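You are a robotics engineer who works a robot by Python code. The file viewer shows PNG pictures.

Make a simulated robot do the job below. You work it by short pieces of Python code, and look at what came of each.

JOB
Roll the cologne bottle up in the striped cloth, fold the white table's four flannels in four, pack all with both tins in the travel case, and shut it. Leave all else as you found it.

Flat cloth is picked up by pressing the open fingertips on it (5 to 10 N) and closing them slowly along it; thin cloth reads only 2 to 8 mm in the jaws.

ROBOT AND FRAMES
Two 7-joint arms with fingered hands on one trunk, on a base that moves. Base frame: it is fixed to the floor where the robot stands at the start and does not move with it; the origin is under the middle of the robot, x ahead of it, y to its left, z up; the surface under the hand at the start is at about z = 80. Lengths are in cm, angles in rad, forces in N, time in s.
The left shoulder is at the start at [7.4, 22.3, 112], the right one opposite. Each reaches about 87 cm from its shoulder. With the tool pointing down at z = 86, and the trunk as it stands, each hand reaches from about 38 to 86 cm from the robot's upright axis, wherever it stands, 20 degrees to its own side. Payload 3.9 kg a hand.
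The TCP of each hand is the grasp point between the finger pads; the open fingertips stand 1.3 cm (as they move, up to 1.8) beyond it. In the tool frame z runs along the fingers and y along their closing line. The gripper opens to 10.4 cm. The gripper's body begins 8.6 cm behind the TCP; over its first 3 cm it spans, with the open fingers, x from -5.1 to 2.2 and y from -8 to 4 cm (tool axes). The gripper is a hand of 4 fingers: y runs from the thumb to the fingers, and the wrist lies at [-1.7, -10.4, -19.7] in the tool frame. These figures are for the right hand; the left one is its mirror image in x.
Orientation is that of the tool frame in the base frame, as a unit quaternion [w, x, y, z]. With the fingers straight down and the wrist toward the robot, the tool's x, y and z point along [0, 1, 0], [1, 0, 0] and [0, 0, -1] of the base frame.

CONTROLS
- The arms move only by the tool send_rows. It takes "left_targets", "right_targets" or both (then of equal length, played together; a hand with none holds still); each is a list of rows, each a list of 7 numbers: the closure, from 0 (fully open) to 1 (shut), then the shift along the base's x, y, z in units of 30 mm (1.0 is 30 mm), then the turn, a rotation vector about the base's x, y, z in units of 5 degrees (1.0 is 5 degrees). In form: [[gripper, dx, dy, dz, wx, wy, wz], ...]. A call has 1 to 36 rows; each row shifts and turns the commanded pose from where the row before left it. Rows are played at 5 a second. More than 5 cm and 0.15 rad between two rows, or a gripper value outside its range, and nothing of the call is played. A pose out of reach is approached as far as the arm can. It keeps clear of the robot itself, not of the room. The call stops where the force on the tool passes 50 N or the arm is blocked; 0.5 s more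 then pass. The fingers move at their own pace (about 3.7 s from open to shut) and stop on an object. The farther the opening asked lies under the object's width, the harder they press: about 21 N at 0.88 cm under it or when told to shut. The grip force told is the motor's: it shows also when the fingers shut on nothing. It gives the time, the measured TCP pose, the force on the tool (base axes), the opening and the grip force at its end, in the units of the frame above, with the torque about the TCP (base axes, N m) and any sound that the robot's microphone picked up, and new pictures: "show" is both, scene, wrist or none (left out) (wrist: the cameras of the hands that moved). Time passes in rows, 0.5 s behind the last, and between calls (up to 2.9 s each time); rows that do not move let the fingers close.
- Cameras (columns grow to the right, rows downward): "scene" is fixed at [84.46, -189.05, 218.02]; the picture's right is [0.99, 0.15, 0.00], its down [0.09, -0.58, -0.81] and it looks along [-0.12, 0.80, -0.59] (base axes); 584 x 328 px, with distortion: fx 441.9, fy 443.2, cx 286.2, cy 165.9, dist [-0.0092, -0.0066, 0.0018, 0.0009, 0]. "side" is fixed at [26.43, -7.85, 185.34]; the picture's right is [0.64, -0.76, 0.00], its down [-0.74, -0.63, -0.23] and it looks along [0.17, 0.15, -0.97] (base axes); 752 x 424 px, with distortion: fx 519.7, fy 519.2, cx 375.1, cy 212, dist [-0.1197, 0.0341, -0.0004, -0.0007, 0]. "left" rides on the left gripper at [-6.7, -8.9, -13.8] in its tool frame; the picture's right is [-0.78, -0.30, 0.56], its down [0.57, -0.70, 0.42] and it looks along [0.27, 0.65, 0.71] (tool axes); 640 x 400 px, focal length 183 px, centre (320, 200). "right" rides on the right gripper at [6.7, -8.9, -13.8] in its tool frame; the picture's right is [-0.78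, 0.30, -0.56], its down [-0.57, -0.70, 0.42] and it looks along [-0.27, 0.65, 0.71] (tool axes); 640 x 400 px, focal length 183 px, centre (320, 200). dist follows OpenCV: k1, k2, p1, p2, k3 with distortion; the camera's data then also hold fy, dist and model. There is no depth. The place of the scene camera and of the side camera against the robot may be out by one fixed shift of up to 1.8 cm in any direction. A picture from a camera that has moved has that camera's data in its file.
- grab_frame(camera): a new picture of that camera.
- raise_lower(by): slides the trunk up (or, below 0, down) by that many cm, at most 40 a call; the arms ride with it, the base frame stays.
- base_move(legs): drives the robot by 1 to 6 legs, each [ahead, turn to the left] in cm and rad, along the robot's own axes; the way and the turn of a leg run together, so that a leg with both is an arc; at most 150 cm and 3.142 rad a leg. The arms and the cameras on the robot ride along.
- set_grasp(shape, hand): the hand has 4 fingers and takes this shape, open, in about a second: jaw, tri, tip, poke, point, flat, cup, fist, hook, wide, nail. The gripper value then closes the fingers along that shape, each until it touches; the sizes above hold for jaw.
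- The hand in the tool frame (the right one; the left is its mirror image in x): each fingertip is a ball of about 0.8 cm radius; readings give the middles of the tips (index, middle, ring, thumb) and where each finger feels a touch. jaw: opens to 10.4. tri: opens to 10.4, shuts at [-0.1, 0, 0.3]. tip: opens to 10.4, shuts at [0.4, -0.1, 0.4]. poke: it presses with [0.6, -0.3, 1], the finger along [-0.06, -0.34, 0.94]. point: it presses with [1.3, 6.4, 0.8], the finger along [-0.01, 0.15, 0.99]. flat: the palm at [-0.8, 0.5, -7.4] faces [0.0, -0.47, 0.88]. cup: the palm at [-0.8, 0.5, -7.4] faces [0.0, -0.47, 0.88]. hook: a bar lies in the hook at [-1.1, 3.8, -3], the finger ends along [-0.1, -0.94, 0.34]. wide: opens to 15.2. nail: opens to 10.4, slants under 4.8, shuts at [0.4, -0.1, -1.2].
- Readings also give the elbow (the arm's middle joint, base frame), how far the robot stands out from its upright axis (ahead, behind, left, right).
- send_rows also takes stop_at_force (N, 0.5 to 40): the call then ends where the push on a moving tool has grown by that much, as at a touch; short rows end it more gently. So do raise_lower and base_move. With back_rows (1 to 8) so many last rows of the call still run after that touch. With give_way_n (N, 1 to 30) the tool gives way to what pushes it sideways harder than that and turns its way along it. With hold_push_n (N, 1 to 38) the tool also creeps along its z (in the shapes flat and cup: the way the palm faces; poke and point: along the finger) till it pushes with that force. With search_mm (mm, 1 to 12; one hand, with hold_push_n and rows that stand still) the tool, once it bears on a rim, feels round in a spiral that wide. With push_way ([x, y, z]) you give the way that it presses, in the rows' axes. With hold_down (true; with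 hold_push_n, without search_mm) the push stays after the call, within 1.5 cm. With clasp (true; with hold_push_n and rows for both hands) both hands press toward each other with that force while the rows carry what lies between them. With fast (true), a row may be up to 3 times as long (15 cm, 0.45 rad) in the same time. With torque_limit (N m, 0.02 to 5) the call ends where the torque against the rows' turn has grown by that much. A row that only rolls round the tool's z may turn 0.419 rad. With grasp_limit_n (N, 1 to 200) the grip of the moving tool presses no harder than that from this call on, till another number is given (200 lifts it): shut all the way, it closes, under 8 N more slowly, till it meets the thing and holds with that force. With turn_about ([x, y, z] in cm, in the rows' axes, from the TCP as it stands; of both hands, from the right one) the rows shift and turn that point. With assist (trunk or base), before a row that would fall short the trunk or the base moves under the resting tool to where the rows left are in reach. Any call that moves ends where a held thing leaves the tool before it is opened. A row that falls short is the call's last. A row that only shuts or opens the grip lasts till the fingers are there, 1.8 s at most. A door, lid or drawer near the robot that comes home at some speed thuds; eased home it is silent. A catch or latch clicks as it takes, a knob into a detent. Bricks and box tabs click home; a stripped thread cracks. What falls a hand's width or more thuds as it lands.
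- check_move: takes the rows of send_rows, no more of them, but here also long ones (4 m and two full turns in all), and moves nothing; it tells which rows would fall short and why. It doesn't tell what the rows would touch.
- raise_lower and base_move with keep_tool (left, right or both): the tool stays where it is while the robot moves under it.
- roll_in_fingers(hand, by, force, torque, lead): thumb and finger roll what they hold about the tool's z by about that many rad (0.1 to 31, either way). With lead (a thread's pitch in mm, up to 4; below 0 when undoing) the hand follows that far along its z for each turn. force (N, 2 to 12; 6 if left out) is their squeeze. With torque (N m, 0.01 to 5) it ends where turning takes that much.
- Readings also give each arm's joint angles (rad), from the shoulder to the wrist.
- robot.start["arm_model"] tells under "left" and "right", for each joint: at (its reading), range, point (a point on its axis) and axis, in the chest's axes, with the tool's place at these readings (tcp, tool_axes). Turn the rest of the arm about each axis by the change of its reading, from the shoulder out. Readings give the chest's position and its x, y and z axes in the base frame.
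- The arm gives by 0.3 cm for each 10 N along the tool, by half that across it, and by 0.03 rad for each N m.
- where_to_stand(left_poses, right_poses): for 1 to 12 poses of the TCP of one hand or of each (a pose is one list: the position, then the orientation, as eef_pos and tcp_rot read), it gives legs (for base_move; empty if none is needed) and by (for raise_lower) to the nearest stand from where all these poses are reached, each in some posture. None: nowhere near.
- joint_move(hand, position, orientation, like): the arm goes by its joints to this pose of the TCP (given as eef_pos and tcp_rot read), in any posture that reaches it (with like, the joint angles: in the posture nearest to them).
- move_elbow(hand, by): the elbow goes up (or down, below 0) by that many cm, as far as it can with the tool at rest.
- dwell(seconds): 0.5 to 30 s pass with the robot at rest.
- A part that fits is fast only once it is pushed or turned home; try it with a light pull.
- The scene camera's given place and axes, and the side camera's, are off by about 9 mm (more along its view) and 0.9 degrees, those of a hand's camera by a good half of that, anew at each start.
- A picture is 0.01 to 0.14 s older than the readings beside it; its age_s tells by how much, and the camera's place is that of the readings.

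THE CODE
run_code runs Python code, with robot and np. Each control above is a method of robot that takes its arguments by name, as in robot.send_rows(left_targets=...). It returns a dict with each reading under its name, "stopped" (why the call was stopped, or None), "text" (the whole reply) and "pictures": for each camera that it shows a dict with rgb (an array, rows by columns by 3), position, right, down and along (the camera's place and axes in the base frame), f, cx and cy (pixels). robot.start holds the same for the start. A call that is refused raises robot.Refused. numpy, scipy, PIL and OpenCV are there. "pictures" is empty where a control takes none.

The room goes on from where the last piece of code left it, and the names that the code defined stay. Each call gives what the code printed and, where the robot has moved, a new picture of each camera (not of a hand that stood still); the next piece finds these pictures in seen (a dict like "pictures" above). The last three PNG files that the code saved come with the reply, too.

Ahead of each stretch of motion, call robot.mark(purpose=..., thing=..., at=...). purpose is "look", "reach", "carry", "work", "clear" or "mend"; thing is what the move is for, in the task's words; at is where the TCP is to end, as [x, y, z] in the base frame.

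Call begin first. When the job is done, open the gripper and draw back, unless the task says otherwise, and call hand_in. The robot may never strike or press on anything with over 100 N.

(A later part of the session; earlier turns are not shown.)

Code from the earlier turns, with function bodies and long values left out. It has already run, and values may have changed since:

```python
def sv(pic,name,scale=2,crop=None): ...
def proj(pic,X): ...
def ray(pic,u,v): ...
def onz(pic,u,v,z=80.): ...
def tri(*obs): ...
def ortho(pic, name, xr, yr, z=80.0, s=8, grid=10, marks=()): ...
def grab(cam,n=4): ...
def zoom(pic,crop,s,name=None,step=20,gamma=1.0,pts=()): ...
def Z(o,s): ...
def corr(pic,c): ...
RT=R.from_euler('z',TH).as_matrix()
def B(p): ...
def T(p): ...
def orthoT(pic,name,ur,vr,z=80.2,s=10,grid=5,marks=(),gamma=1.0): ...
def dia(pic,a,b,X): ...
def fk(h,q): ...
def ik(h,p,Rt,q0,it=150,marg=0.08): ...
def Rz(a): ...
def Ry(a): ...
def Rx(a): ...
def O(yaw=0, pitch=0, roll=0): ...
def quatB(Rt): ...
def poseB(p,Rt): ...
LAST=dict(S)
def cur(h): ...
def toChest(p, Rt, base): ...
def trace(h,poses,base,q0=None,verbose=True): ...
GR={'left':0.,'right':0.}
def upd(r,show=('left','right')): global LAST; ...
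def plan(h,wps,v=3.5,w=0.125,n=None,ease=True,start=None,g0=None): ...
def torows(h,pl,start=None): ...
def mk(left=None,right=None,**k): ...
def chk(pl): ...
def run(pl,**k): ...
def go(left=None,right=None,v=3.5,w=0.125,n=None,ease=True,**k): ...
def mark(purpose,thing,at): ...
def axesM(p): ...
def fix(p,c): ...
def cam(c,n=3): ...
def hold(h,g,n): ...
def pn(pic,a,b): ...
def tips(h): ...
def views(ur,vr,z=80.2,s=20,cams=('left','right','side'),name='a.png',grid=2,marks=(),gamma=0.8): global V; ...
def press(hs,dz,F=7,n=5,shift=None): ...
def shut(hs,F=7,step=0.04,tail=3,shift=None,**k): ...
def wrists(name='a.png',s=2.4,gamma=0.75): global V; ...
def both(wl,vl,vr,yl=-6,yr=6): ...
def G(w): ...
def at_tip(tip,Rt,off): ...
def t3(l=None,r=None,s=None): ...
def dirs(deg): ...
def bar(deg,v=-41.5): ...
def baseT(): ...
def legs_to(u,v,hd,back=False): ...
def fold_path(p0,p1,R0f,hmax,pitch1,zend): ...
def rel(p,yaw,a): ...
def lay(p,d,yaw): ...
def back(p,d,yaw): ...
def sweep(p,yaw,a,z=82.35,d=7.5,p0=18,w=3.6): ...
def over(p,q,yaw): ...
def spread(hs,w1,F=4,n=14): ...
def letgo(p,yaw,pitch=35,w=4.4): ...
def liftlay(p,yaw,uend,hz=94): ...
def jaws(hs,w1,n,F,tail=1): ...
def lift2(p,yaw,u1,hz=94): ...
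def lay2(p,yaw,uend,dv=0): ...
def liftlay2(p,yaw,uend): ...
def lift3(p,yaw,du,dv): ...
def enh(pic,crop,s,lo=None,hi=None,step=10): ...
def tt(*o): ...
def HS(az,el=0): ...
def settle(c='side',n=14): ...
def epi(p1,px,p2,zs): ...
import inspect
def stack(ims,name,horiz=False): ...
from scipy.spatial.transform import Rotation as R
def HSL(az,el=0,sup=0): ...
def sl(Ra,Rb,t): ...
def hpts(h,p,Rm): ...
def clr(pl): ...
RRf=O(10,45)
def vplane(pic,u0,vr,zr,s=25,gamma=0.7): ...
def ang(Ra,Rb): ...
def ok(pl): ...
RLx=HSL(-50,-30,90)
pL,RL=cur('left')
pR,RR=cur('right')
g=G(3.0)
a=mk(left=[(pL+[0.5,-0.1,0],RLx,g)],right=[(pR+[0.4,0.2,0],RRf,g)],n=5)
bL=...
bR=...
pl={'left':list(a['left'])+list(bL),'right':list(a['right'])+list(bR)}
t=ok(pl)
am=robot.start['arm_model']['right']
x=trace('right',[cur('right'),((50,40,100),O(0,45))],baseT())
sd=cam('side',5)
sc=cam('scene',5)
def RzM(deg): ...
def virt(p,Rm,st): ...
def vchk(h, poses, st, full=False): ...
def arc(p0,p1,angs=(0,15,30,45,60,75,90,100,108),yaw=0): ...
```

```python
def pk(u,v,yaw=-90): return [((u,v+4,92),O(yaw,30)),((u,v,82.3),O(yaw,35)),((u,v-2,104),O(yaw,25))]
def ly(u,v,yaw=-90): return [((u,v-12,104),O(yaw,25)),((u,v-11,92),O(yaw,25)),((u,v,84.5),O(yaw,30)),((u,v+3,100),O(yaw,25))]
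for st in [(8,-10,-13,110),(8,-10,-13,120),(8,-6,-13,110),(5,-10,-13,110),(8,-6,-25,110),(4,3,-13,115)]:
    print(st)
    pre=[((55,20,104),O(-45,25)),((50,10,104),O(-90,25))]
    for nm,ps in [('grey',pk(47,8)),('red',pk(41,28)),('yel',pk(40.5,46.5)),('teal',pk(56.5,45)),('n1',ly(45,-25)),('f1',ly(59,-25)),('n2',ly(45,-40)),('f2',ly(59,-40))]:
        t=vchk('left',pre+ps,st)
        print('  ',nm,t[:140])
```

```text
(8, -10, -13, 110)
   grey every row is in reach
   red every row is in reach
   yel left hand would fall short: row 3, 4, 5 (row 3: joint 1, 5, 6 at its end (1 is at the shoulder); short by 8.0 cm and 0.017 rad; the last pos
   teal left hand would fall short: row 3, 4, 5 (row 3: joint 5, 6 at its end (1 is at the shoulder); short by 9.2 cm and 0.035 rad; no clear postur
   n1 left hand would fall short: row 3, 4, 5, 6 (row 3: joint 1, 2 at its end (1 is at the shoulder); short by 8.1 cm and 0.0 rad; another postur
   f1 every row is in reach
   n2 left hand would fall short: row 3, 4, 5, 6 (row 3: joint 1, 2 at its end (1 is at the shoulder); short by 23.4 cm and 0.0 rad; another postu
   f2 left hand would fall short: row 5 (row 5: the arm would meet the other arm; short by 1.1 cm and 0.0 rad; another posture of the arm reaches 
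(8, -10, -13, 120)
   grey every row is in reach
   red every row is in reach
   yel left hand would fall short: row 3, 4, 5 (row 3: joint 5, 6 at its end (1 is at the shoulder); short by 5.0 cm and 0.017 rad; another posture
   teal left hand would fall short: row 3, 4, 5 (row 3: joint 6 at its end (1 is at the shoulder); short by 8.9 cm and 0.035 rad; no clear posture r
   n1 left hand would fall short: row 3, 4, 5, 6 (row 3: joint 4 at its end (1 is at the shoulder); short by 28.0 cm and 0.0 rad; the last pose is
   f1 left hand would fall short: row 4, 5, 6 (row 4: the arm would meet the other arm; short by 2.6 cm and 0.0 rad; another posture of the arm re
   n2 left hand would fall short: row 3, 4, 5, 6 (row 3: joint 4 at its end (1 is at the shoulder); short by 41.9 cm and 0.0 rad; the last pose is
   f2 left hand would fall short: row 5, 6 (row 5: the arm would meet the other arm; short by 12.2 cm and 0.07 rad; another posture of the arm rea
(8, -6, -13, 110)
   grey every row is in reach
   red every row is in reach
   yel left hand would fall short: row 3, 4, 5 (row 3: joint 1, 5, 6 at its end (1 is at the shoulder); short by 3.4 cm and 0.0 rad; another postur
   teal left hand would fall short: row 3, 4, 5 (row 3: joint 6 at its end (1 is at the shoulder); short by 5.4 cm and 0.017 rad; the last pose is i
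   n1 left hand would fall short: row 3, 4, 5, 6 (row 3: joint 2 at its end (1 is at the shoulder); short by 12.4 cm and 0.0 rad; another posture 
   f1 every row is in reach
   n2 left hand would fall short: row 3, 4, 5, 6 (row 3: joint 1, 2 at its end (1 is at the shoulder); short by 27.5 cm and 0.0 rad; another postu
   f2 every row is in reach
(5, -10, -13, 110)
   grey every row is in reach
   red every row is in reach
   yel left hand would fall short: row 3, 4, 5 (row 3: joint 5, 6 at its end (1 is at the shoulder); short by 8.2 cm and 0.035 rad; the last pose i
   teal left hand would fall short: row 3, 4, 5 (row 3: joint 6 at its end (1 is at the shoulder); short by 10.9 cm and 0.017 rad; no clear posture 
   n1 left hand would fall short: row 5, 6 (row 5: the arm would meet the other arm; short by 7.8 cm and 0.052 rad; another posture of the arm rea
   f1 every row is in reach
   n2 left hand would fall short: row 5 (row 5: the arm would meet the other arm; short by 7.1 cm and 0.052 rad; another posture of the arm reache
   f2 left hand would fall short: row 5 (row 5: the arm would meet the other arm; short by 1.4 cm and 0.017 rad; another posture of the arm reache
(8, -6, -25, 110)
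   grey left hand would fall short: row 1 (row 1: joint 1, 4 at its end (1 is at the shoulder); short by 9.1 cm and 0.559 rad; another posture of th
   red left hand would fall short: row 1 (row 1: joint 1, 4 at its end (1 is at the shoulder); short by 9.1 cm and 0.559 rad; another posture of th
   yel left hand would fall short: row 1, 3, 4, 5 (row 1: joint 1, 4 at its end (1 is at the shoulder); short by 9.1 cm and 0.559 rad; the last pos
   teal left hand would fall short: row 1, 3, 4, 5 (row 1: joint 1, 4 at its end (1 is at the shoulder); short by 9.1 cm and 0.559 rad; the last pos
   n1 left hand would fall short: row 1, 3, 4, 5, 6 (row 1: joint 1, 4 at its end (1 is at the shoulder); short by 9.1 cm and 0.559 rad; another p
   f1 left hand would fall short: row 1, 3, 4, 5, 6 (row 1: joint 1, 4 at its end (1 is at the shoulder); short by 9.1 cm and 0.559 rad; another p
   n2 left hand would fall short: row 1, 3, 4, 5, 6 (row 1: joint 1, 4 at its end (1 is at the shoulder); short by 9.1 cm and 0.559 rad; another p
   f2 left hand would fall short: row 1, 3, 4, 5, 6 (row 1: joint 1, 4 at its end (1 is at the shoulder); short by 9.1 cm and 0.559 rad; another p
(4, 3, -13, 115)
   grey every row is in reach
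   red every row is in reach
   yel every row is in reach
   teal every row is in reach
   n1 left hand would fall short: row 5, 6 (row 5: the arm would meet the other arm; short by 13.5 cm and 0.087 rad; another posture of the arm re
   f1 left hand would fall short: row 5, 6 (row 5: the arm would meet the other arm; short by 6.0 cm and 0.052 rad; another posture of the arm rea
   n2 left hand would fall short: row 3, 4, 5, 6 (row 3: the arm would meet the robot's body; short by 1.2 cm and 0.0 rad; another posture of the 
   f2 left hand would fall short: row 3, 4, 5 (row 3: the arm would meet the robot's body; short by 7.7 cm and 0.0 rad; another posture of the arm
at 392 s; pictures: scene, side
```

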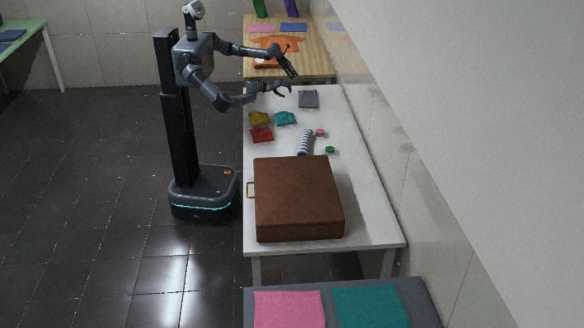

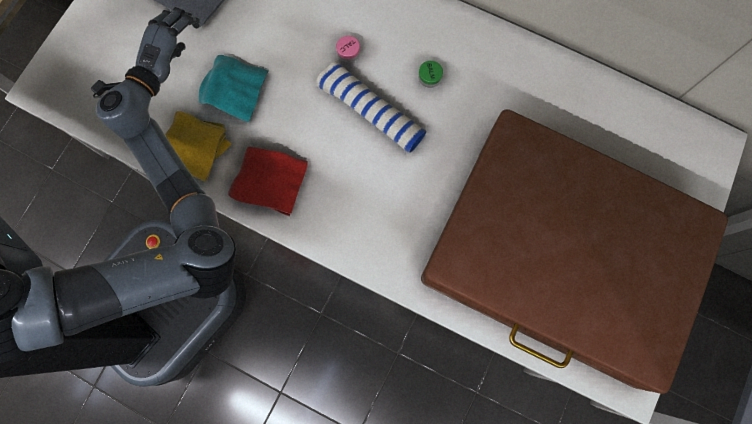

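```python
for u in (-2,1,4):
  for v in (0,4,8):
    s=''
    for hd in (-13,-3,7):
      for cz in (120,130):
        t=vchk('right',[((35,-45,100),O(0,50))]+arc(50,60),(u,v,hd,cz))
        s+=' | %d,%d:%s'%(hd,cz,'OK' if 'every' in t else t.split('short: row ')[1].split(' (')[0])
    print(u,v,s)
```

```text
-2 0  | -13,120:10 | -13,130:10 | -3,120:OK | -3,130:OK | 7,120:OK | 7,130:OK
-2 4  | -13,120:10 | -13,130:10 | -3,120:10 | -3,130:10 | 7,120:OK | 7,130:OK
-2 8  | -13,120:9, 10 | -13,130:9, 10 | -3,120:10 | -3,130:10 | 7,120:OK | 7,130:OK
1 0  | -13,120:OK | -13,130:10 | -3,120:8, 9, 10 | -3,130:OK | 7,120:6, 7, 8 | 7,130:OK
1 4  | -13,120:10 | -13,130:10 | -3,120:OK | -3,130:OK | 7,120:OK | 7,130:OK
1 8  | -13,120:10 | -13,130:10 | -3,120:OK | -3,130:OK | 7,120:OK | 7,130:OK
4 0  | -13,120:OK | -13,130:OK | -3,120:9, 10 | -3,130:OK | 7,120:6, 7, 8, 9, 10 | 7,130:OK
4 4  | -13,120:OK | -13,130:OK | -3,120:OK | -3,130:OK | 7,120:OK | 7,130:OK
4 8  | -13,120:OK | -13,130:10 | -3,120:OK | -3,130:OK | 7,120:OK | 7,130:OK
at 392 s; pictures: scene, side
```

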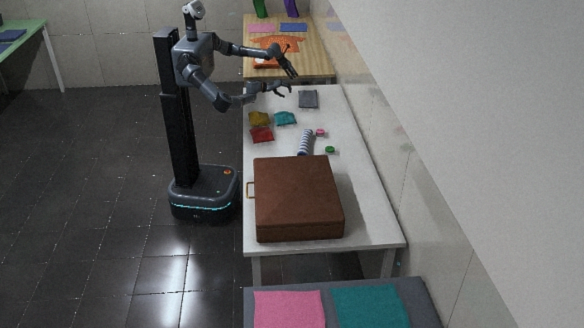

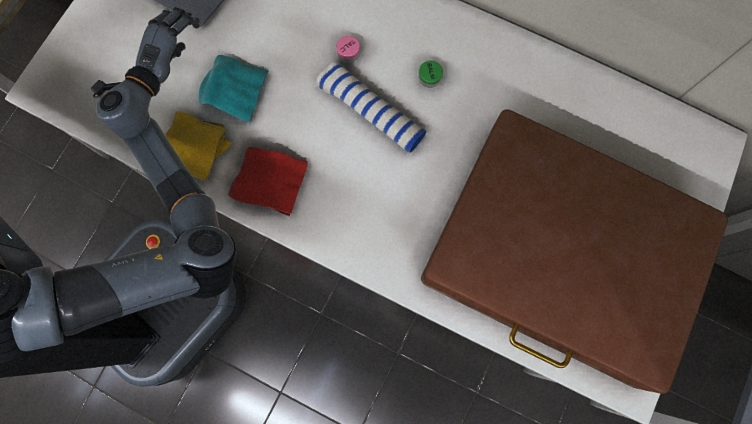

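```python
stA=(0,2,3,120)
qR,QR=virt((26,-41.5,102),O(0,50),stA); print(qR)
cL=np.array([72.7,66.1,91.3])
WL=[((66,78,95),HSL(-50,-48,-10),G(6)),((68.5,72,95.5),O(-55,25),G(7)),(cL,O(-95,0),G(7.2))]
WR=[((42,32,102),O(-8,48),G(4)),((26,16,103),QR,G(4)),(qR,QR,G(4))]
pl=mk(left=WL,right=WR,v=4,w=0.135)
print(len(pl['left']),ok(pl),clr(pl).min())
print(vchk('left',[(w[0],w[1]) for w in [(np.array(a)+[0,0,-8],b) for a,b,c in WL]]+[((72.7,66.1,81),O(-95,0))],baseT()[:3]+(112,)))
```

```text
[ 10.41   6.32 101.99]
30 left hand would fall short: row 30 (row 30: the arm is stretched; short by 0.5 cm and 0.035 rad; another posture of the arm reaches the last pose; with assist the robot looks for a place from which the rows are in reach) 26.7
every row is in reach
at 392 s; pictures: scene, side
```

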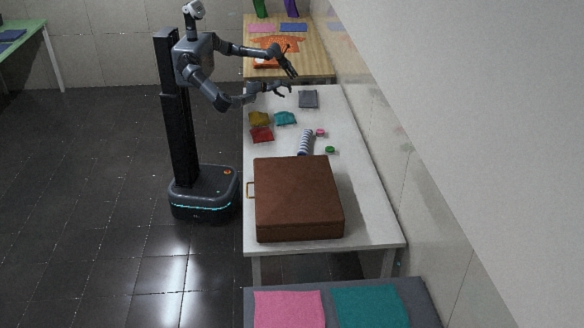

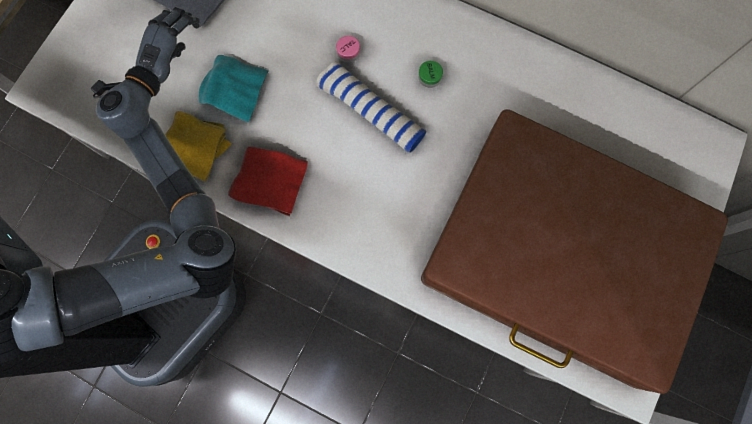

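```python
mark('reach','grey flannel',(72.7,66.1,83))
upd(robot.base_move(legs=[[0,float(np.radians(-22))]]))
print(baseT())
pL,RL=cur('left'); pR,RR=cur('right')
qR,QR=virt((26,-41.5,102),O(0,50),stA); print(qR)
cL=np.array([72.7,66.1,83.2])
RLf=O(-95,0)
WL=[((70,59,93.5),HSL(-70,-50,-10),G(6)),((71.5,64,92),O(-78,22),G(7)),((72.7,66.1,86),RLf,G(7.2)),(cL,RLf,G(7.2))]
WR=[((30,16,101),O(-28,48),G(4)),(qR,QR,G(4))]
pl=mk(left=WL,right=WR,v=4,w=0.135)
t=ok(pl); print(len(pl['left']),t,clr(pl).min())
print(min((a[0]+a[1]@np.array([3.5,4.5,0.4]))[2] for a in pl['left']))
```

```text
t 394.2 stopped: None
  left [70.78 54.01 92.09] z [ 0.28 -0.76 -0.59] y [ 0.45  0.64 -0.62] F [ 0.69  0.76 -0.2 ] w 5.38 gf 0.1 elb [ 34.66  87.25 105.5 ]
  right [50.7  26.85 94.31] z [ 0.67 -0.22 -0.71] y [ 0.67 -0.21  0.71] F [-0.48 -0.71  0.2 ] w 3.84 gf 0.0 elb [  3.65  10.13 106.1 ]
(-1.9272426847673993, 55.384426833127115, -35.3939906755462, 119.98)
[ -8.57   5.14 101.98]
28 right hand would fall short: row 19, 20, 21, 22, 23, 24, 25, 26, 27, 28 (row 19: joint 1, 4 at its end (1 is at the shoulder); short by 0.4 cm and 0.0 rad; another posture of the arm reaches the last pose; with assist the robot looks for a place from which the rows are in reach) 27.3
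82.80000000000001
at 394 s; pictures: scene, right, left, side
```

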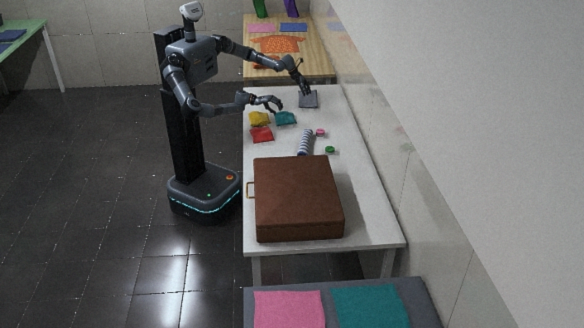

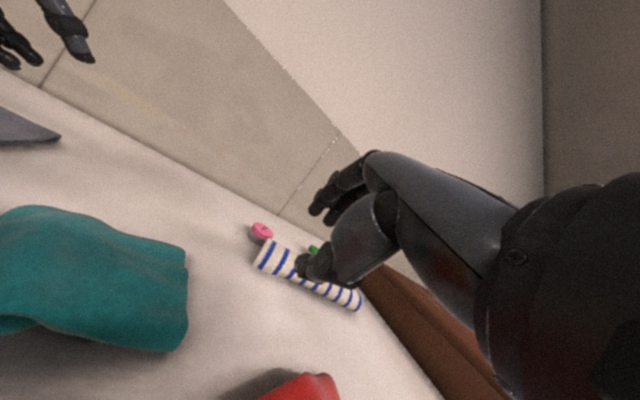

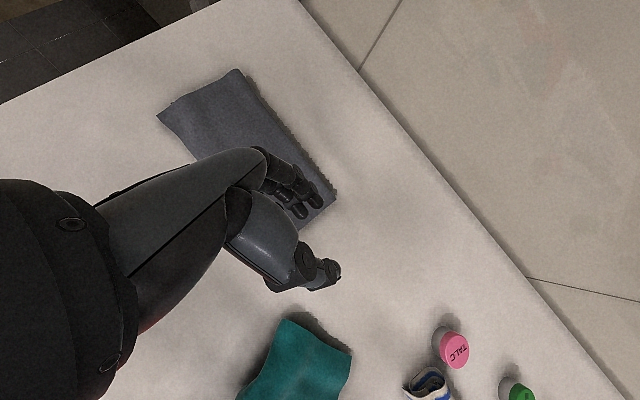

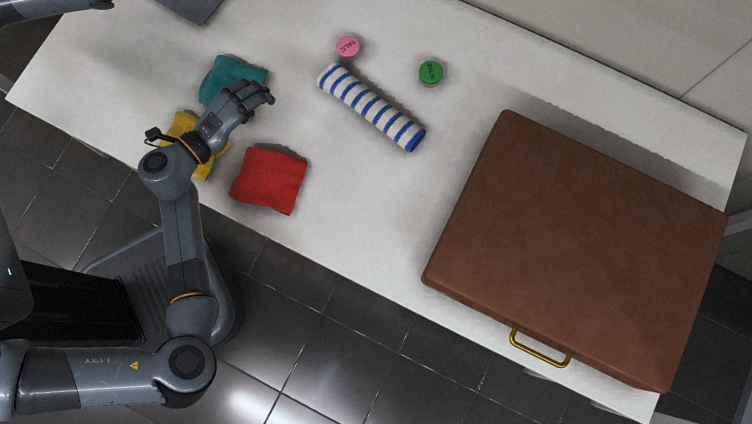

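```python
stA=(0,6,5,126)
qR,QR=virt((40,-38,108),O(0,45),stA); print(qR)
WR=[((30,16,100),O(-30,45),G(4)),(qR,QR,G(4))]
pl=mk(left=WL,right=WR,v=4,w=0.135)
t=ok(pl); print(len(pl['left']),t,clr(pl).min())
if 'every row' in t:
    mark('reach','grey flannel',cL)
    r=run(pl)
    views((60,88),(48,84),z=80.6,s=18,name='a.png',cams=('left','side'),marks=[tuple(x[:2]) for x in tips('left')])
    print(tips('left'))
```

```text
[  0.02  -4.05 101.98]
28 every row is in reach 27.2
t 400.6 stopped: None
  left [72.68 66.1  83.22] z [-0.  0. -1.] y [-0.09 -1.   -0.  ] F [0.36 0.22 0.2 ] w 7.17 gf 0.1 elb [ 42.84  81.4  113.29]
  right [  0.    -4.   102.06] z [ 0.54 -0.46 -0.71] y [ 0.54 -0.46  0.71] F [-0.12 -0.49  0.3 ] w 3.84 gf 0.0 elb [-33.85  38.19 104.1 ]
   > left joints allow a turn about the tool's z of: [0.175, -1.047]
   > right joints allow a turn about the tool's z of: [0.349, -4.538]
[[71.18 61.9  82.79]
 [73.32 61.64 82.77]
 [75.63 61.46 83.12]
 [73.09 70.45 82.98]]
at 401 s; pictures: scene, right, left, side, a.png
```

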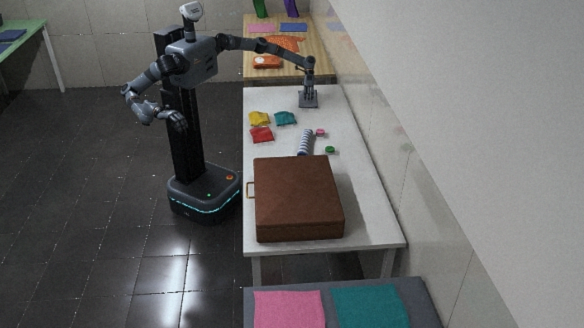

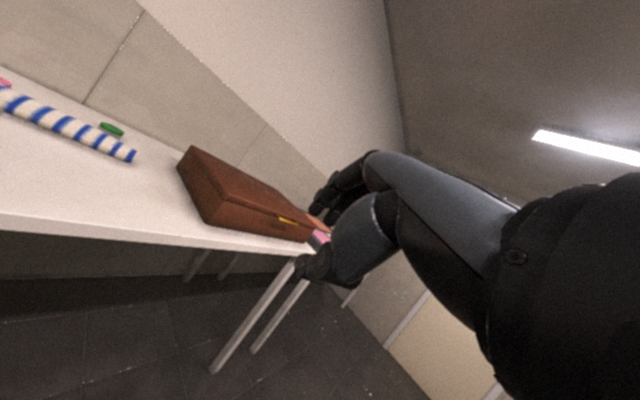

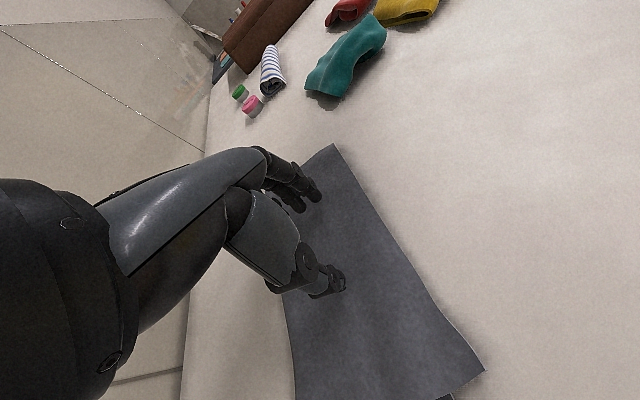

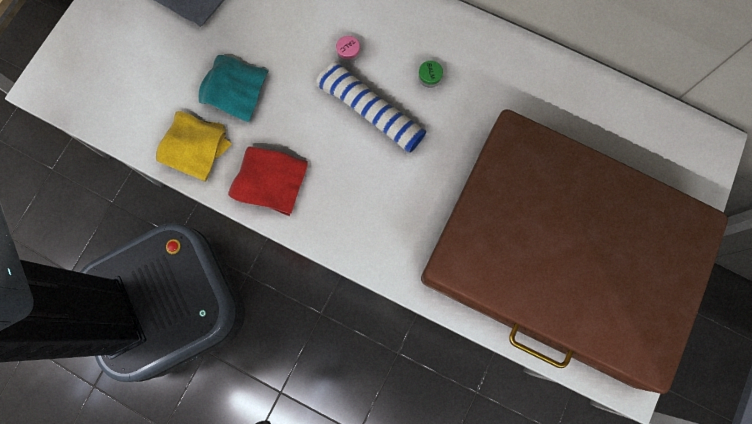

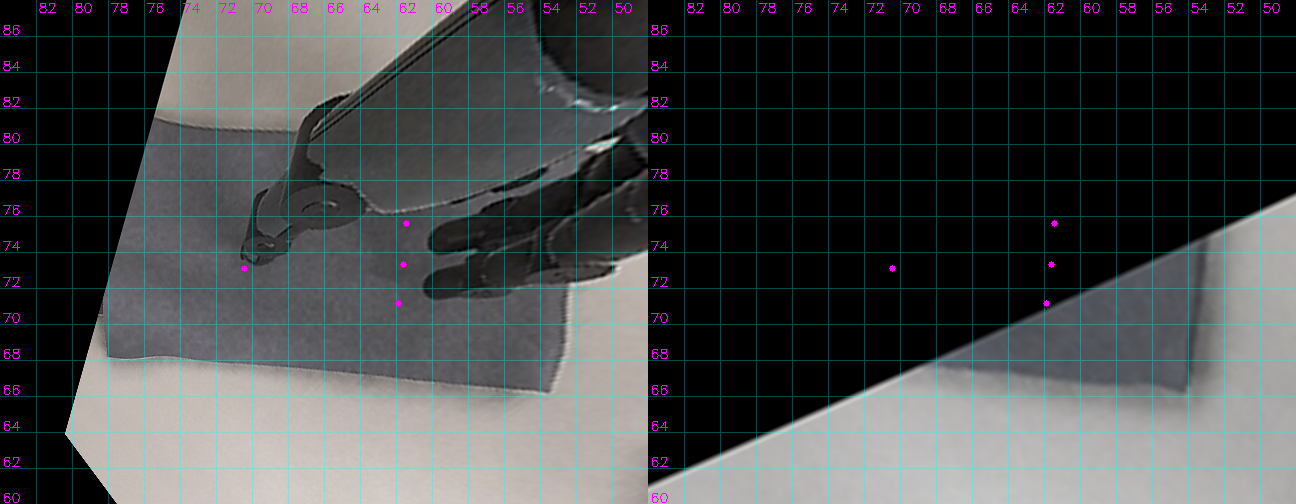

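```python
mark('work','grey flannel',(73.1,65.9,81.6))
press(['left'],1.5,F=7,n=2,shift={'left':np.array([0.4,-0.2,0])})
shut(['left'],F=7,step=0.04,shift={'left':np.array([0.15,0,0])})
views((60,88),(48,84),z=80.6,s=18,name='a.png',cams=('left','side'))
wrists('w.png')
```

```text
t 401.9 stopped: None
  left [73.06 65.85 81.64] z [-0. -0. -1.] y [-0.09 -1.    0.  ] F [-0.69  0.99  8.  ] w 7.14 gf 0.0 elb [ 43.14  79.66 111.81]
   > left_mean force: [-1.32, 0.99, 8.94]
   > right_mean force: [0.08, -0.68, 0.11]
   > left joints allow a turn about the tool's z of: [0.175, -1.047]
t 407.6 stopped: None
  left [73.26 65.69 81.62] z [-0. -0. -1.] y [-0.09 -1.    0.  ] F [-0.45 -0.61  6.6 ] w 1.5 gf 21.3 elb [ 43.36  79.32 111.69]
   > left_mean force: [-0.59, -0.55, 7.34]
   > right_mean force: [-0.07, -0.75, 0.3]
   > left joints allow a turn about the tool's z of: [0.175, -1.047]
at 408 s; pictures: scene, left, side, a.png, w.png
```

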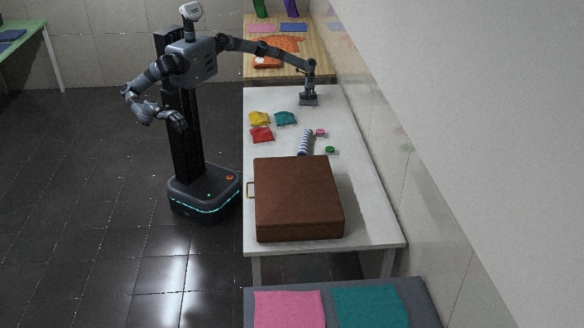

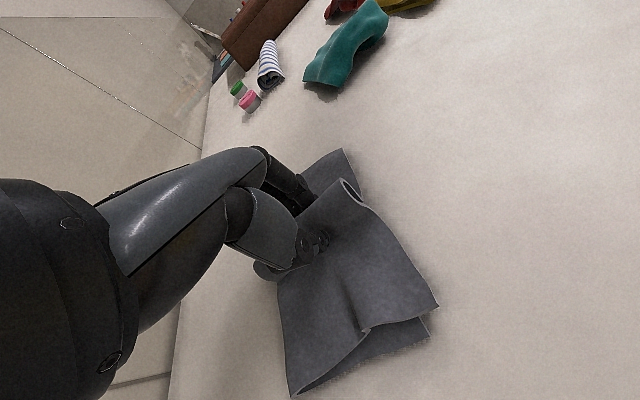

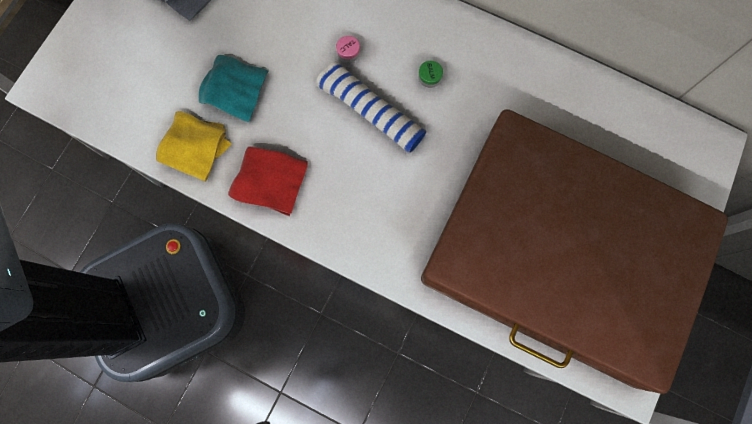

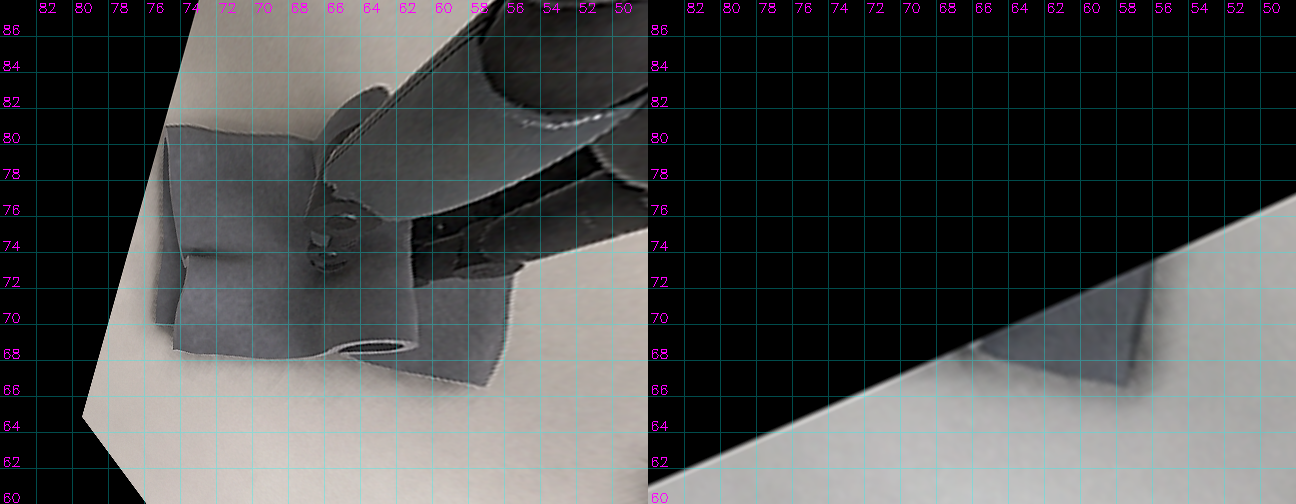

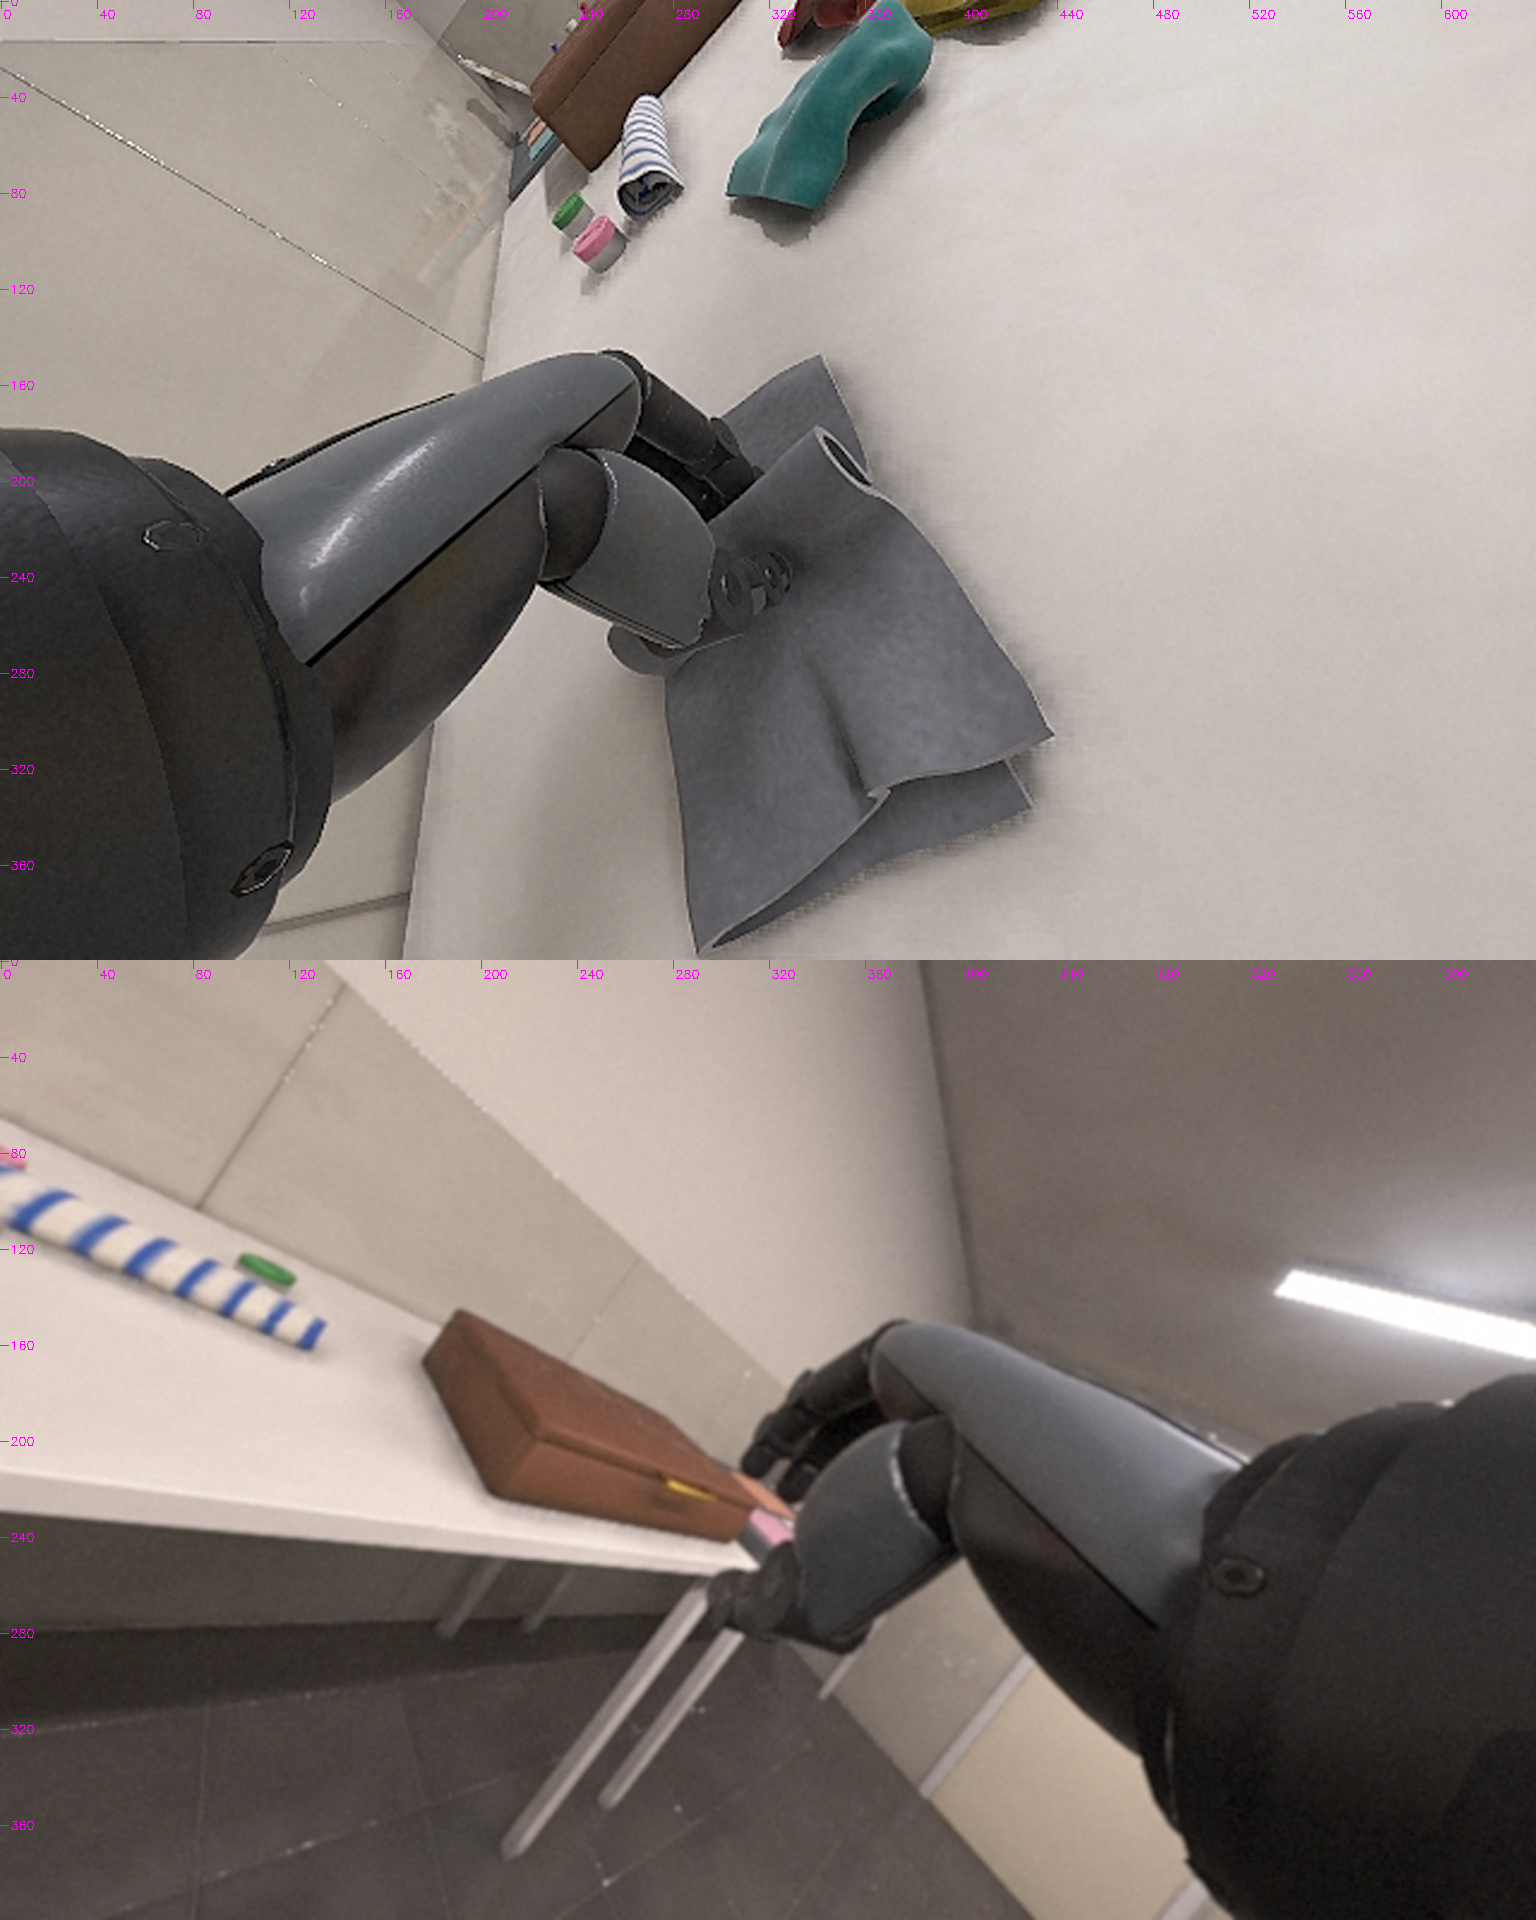

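```python
pL,RL=cur('left')
qL,QL=virt((47.5,-8,106),O(-90,15),stA); print(qL)
WL=[(pL+[0,0,5],RL,1),(pL+[-2,-1,12],O(-97,3),1),((58,48,99),O(-112,10),1),(qL,QL,1)]
pl=mk(left=WL,v=3.5)
t=ok(pl); print(len(pl['left']),t)
if 'every row' in t:
    mark('work','grey flannel',qL)
    r=run(pl)
    wrists('w.png')
    print(legs_to(0,6,5))
```

```text
[25.04 13.93 99.92]
28 every row is in reach
t 413.8 stopped: None
  left [25.05 14.12 99.42] z [-0.16 -0.19 -0.97] y [-0.62 -0.74  0.25] F [ 0.21  0.46 -0.2 ] w 1.15 gf 21.3 elb [ 44.8   57.7  116.31]
   > left joints allow a turn about the tool's z of: [5.585, -0.349]
[[0, -0.9139132001525283], [49.47016992567894, 0], [0, 1.619329662510299]]
at 414 s; pictures: scene, left, side, w.png
```

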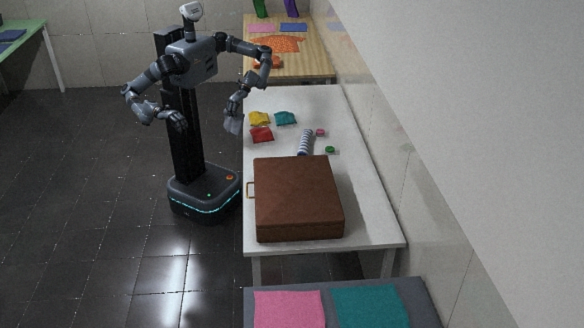

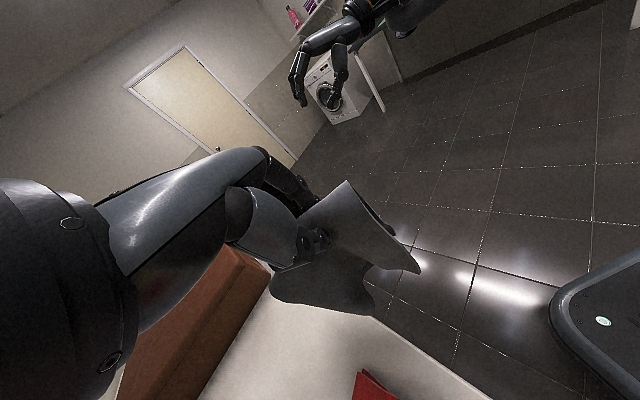

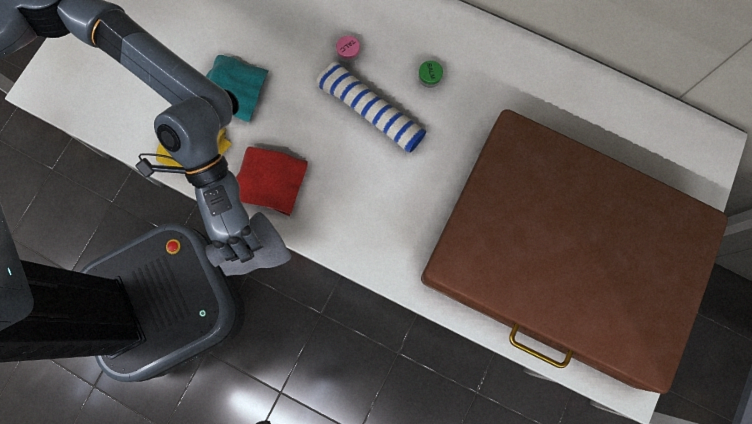

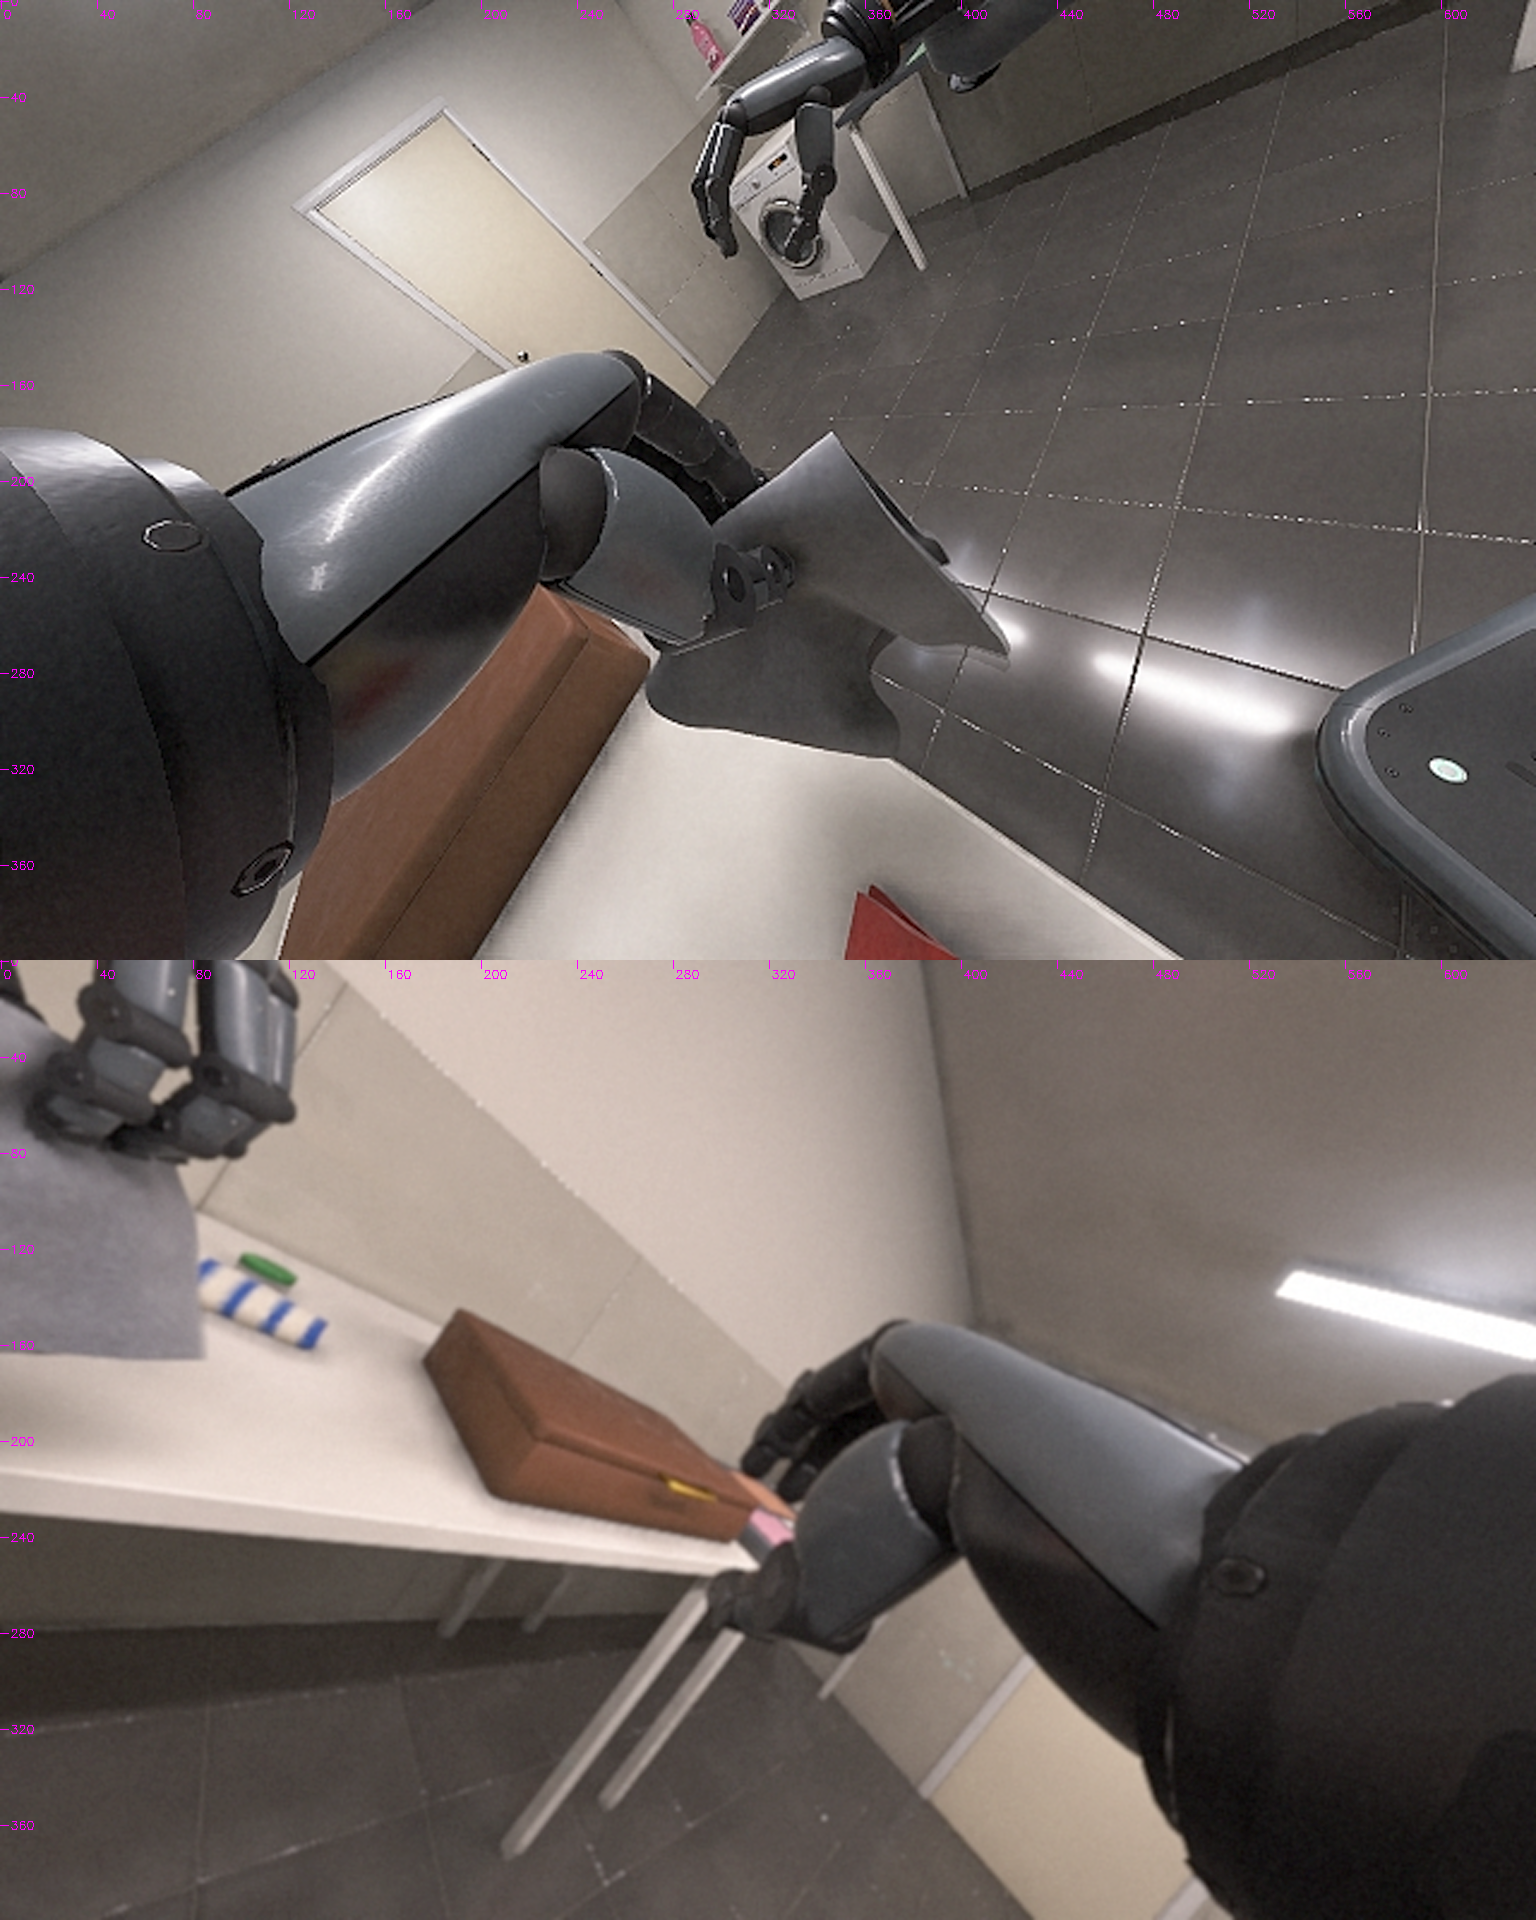

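```python
mark('carry','grey flannel',(47.5,-8,106))
upd(robot.raise_lower(by=6.5))
upd(robot.base_move(legs=legs_to(0,6,5)))
print(baseT())
wrists('w.png')
```

```text
t 415.8 stopped: None
  left [ 25.06  14.06 105.89] z [-0.16 -0.19 -0.97] y [-0.63 -0.74  0.25] F [ 0.6   0.37 -0.2 ] w 1.15 gf 20.9 elb [ 44.67  57.61 122.7 ]
  right [  0.03  -3.98 108.45] z [ 0.54 -0.46 -0.71] y [ 0.54 -0.46  0.71] F [-0.16 -0.68  0.1 ] w 3.84 gf 0.1 elb [-33.85  38.18 110.6 ]
t 425.1 stopped: None
  left [ 48.44  -6.5  106.02] z [ 0.01 -0.25 -0.97] y [ 0.03 -0.97  0.25] F [-0.06  0.63 -0.2 ] w 0.99 gf 20.7 elb [ 33.87  39.01 122.9 ]
  right [ 41.93 -36.75 108.49] z [ 0.71  0.02 -0.71] y [0.71 0.02 0.71] F [ 0.37 -0.6   0.1 ] w 3.84 gf 0.1 elb [-11.52 -28.08 110.71]
(0.6989008621516172, 6.083653309063866, 6.616882479869786, 126.43)
at 425 s; pictures: scene, right, left, side, w.png
```

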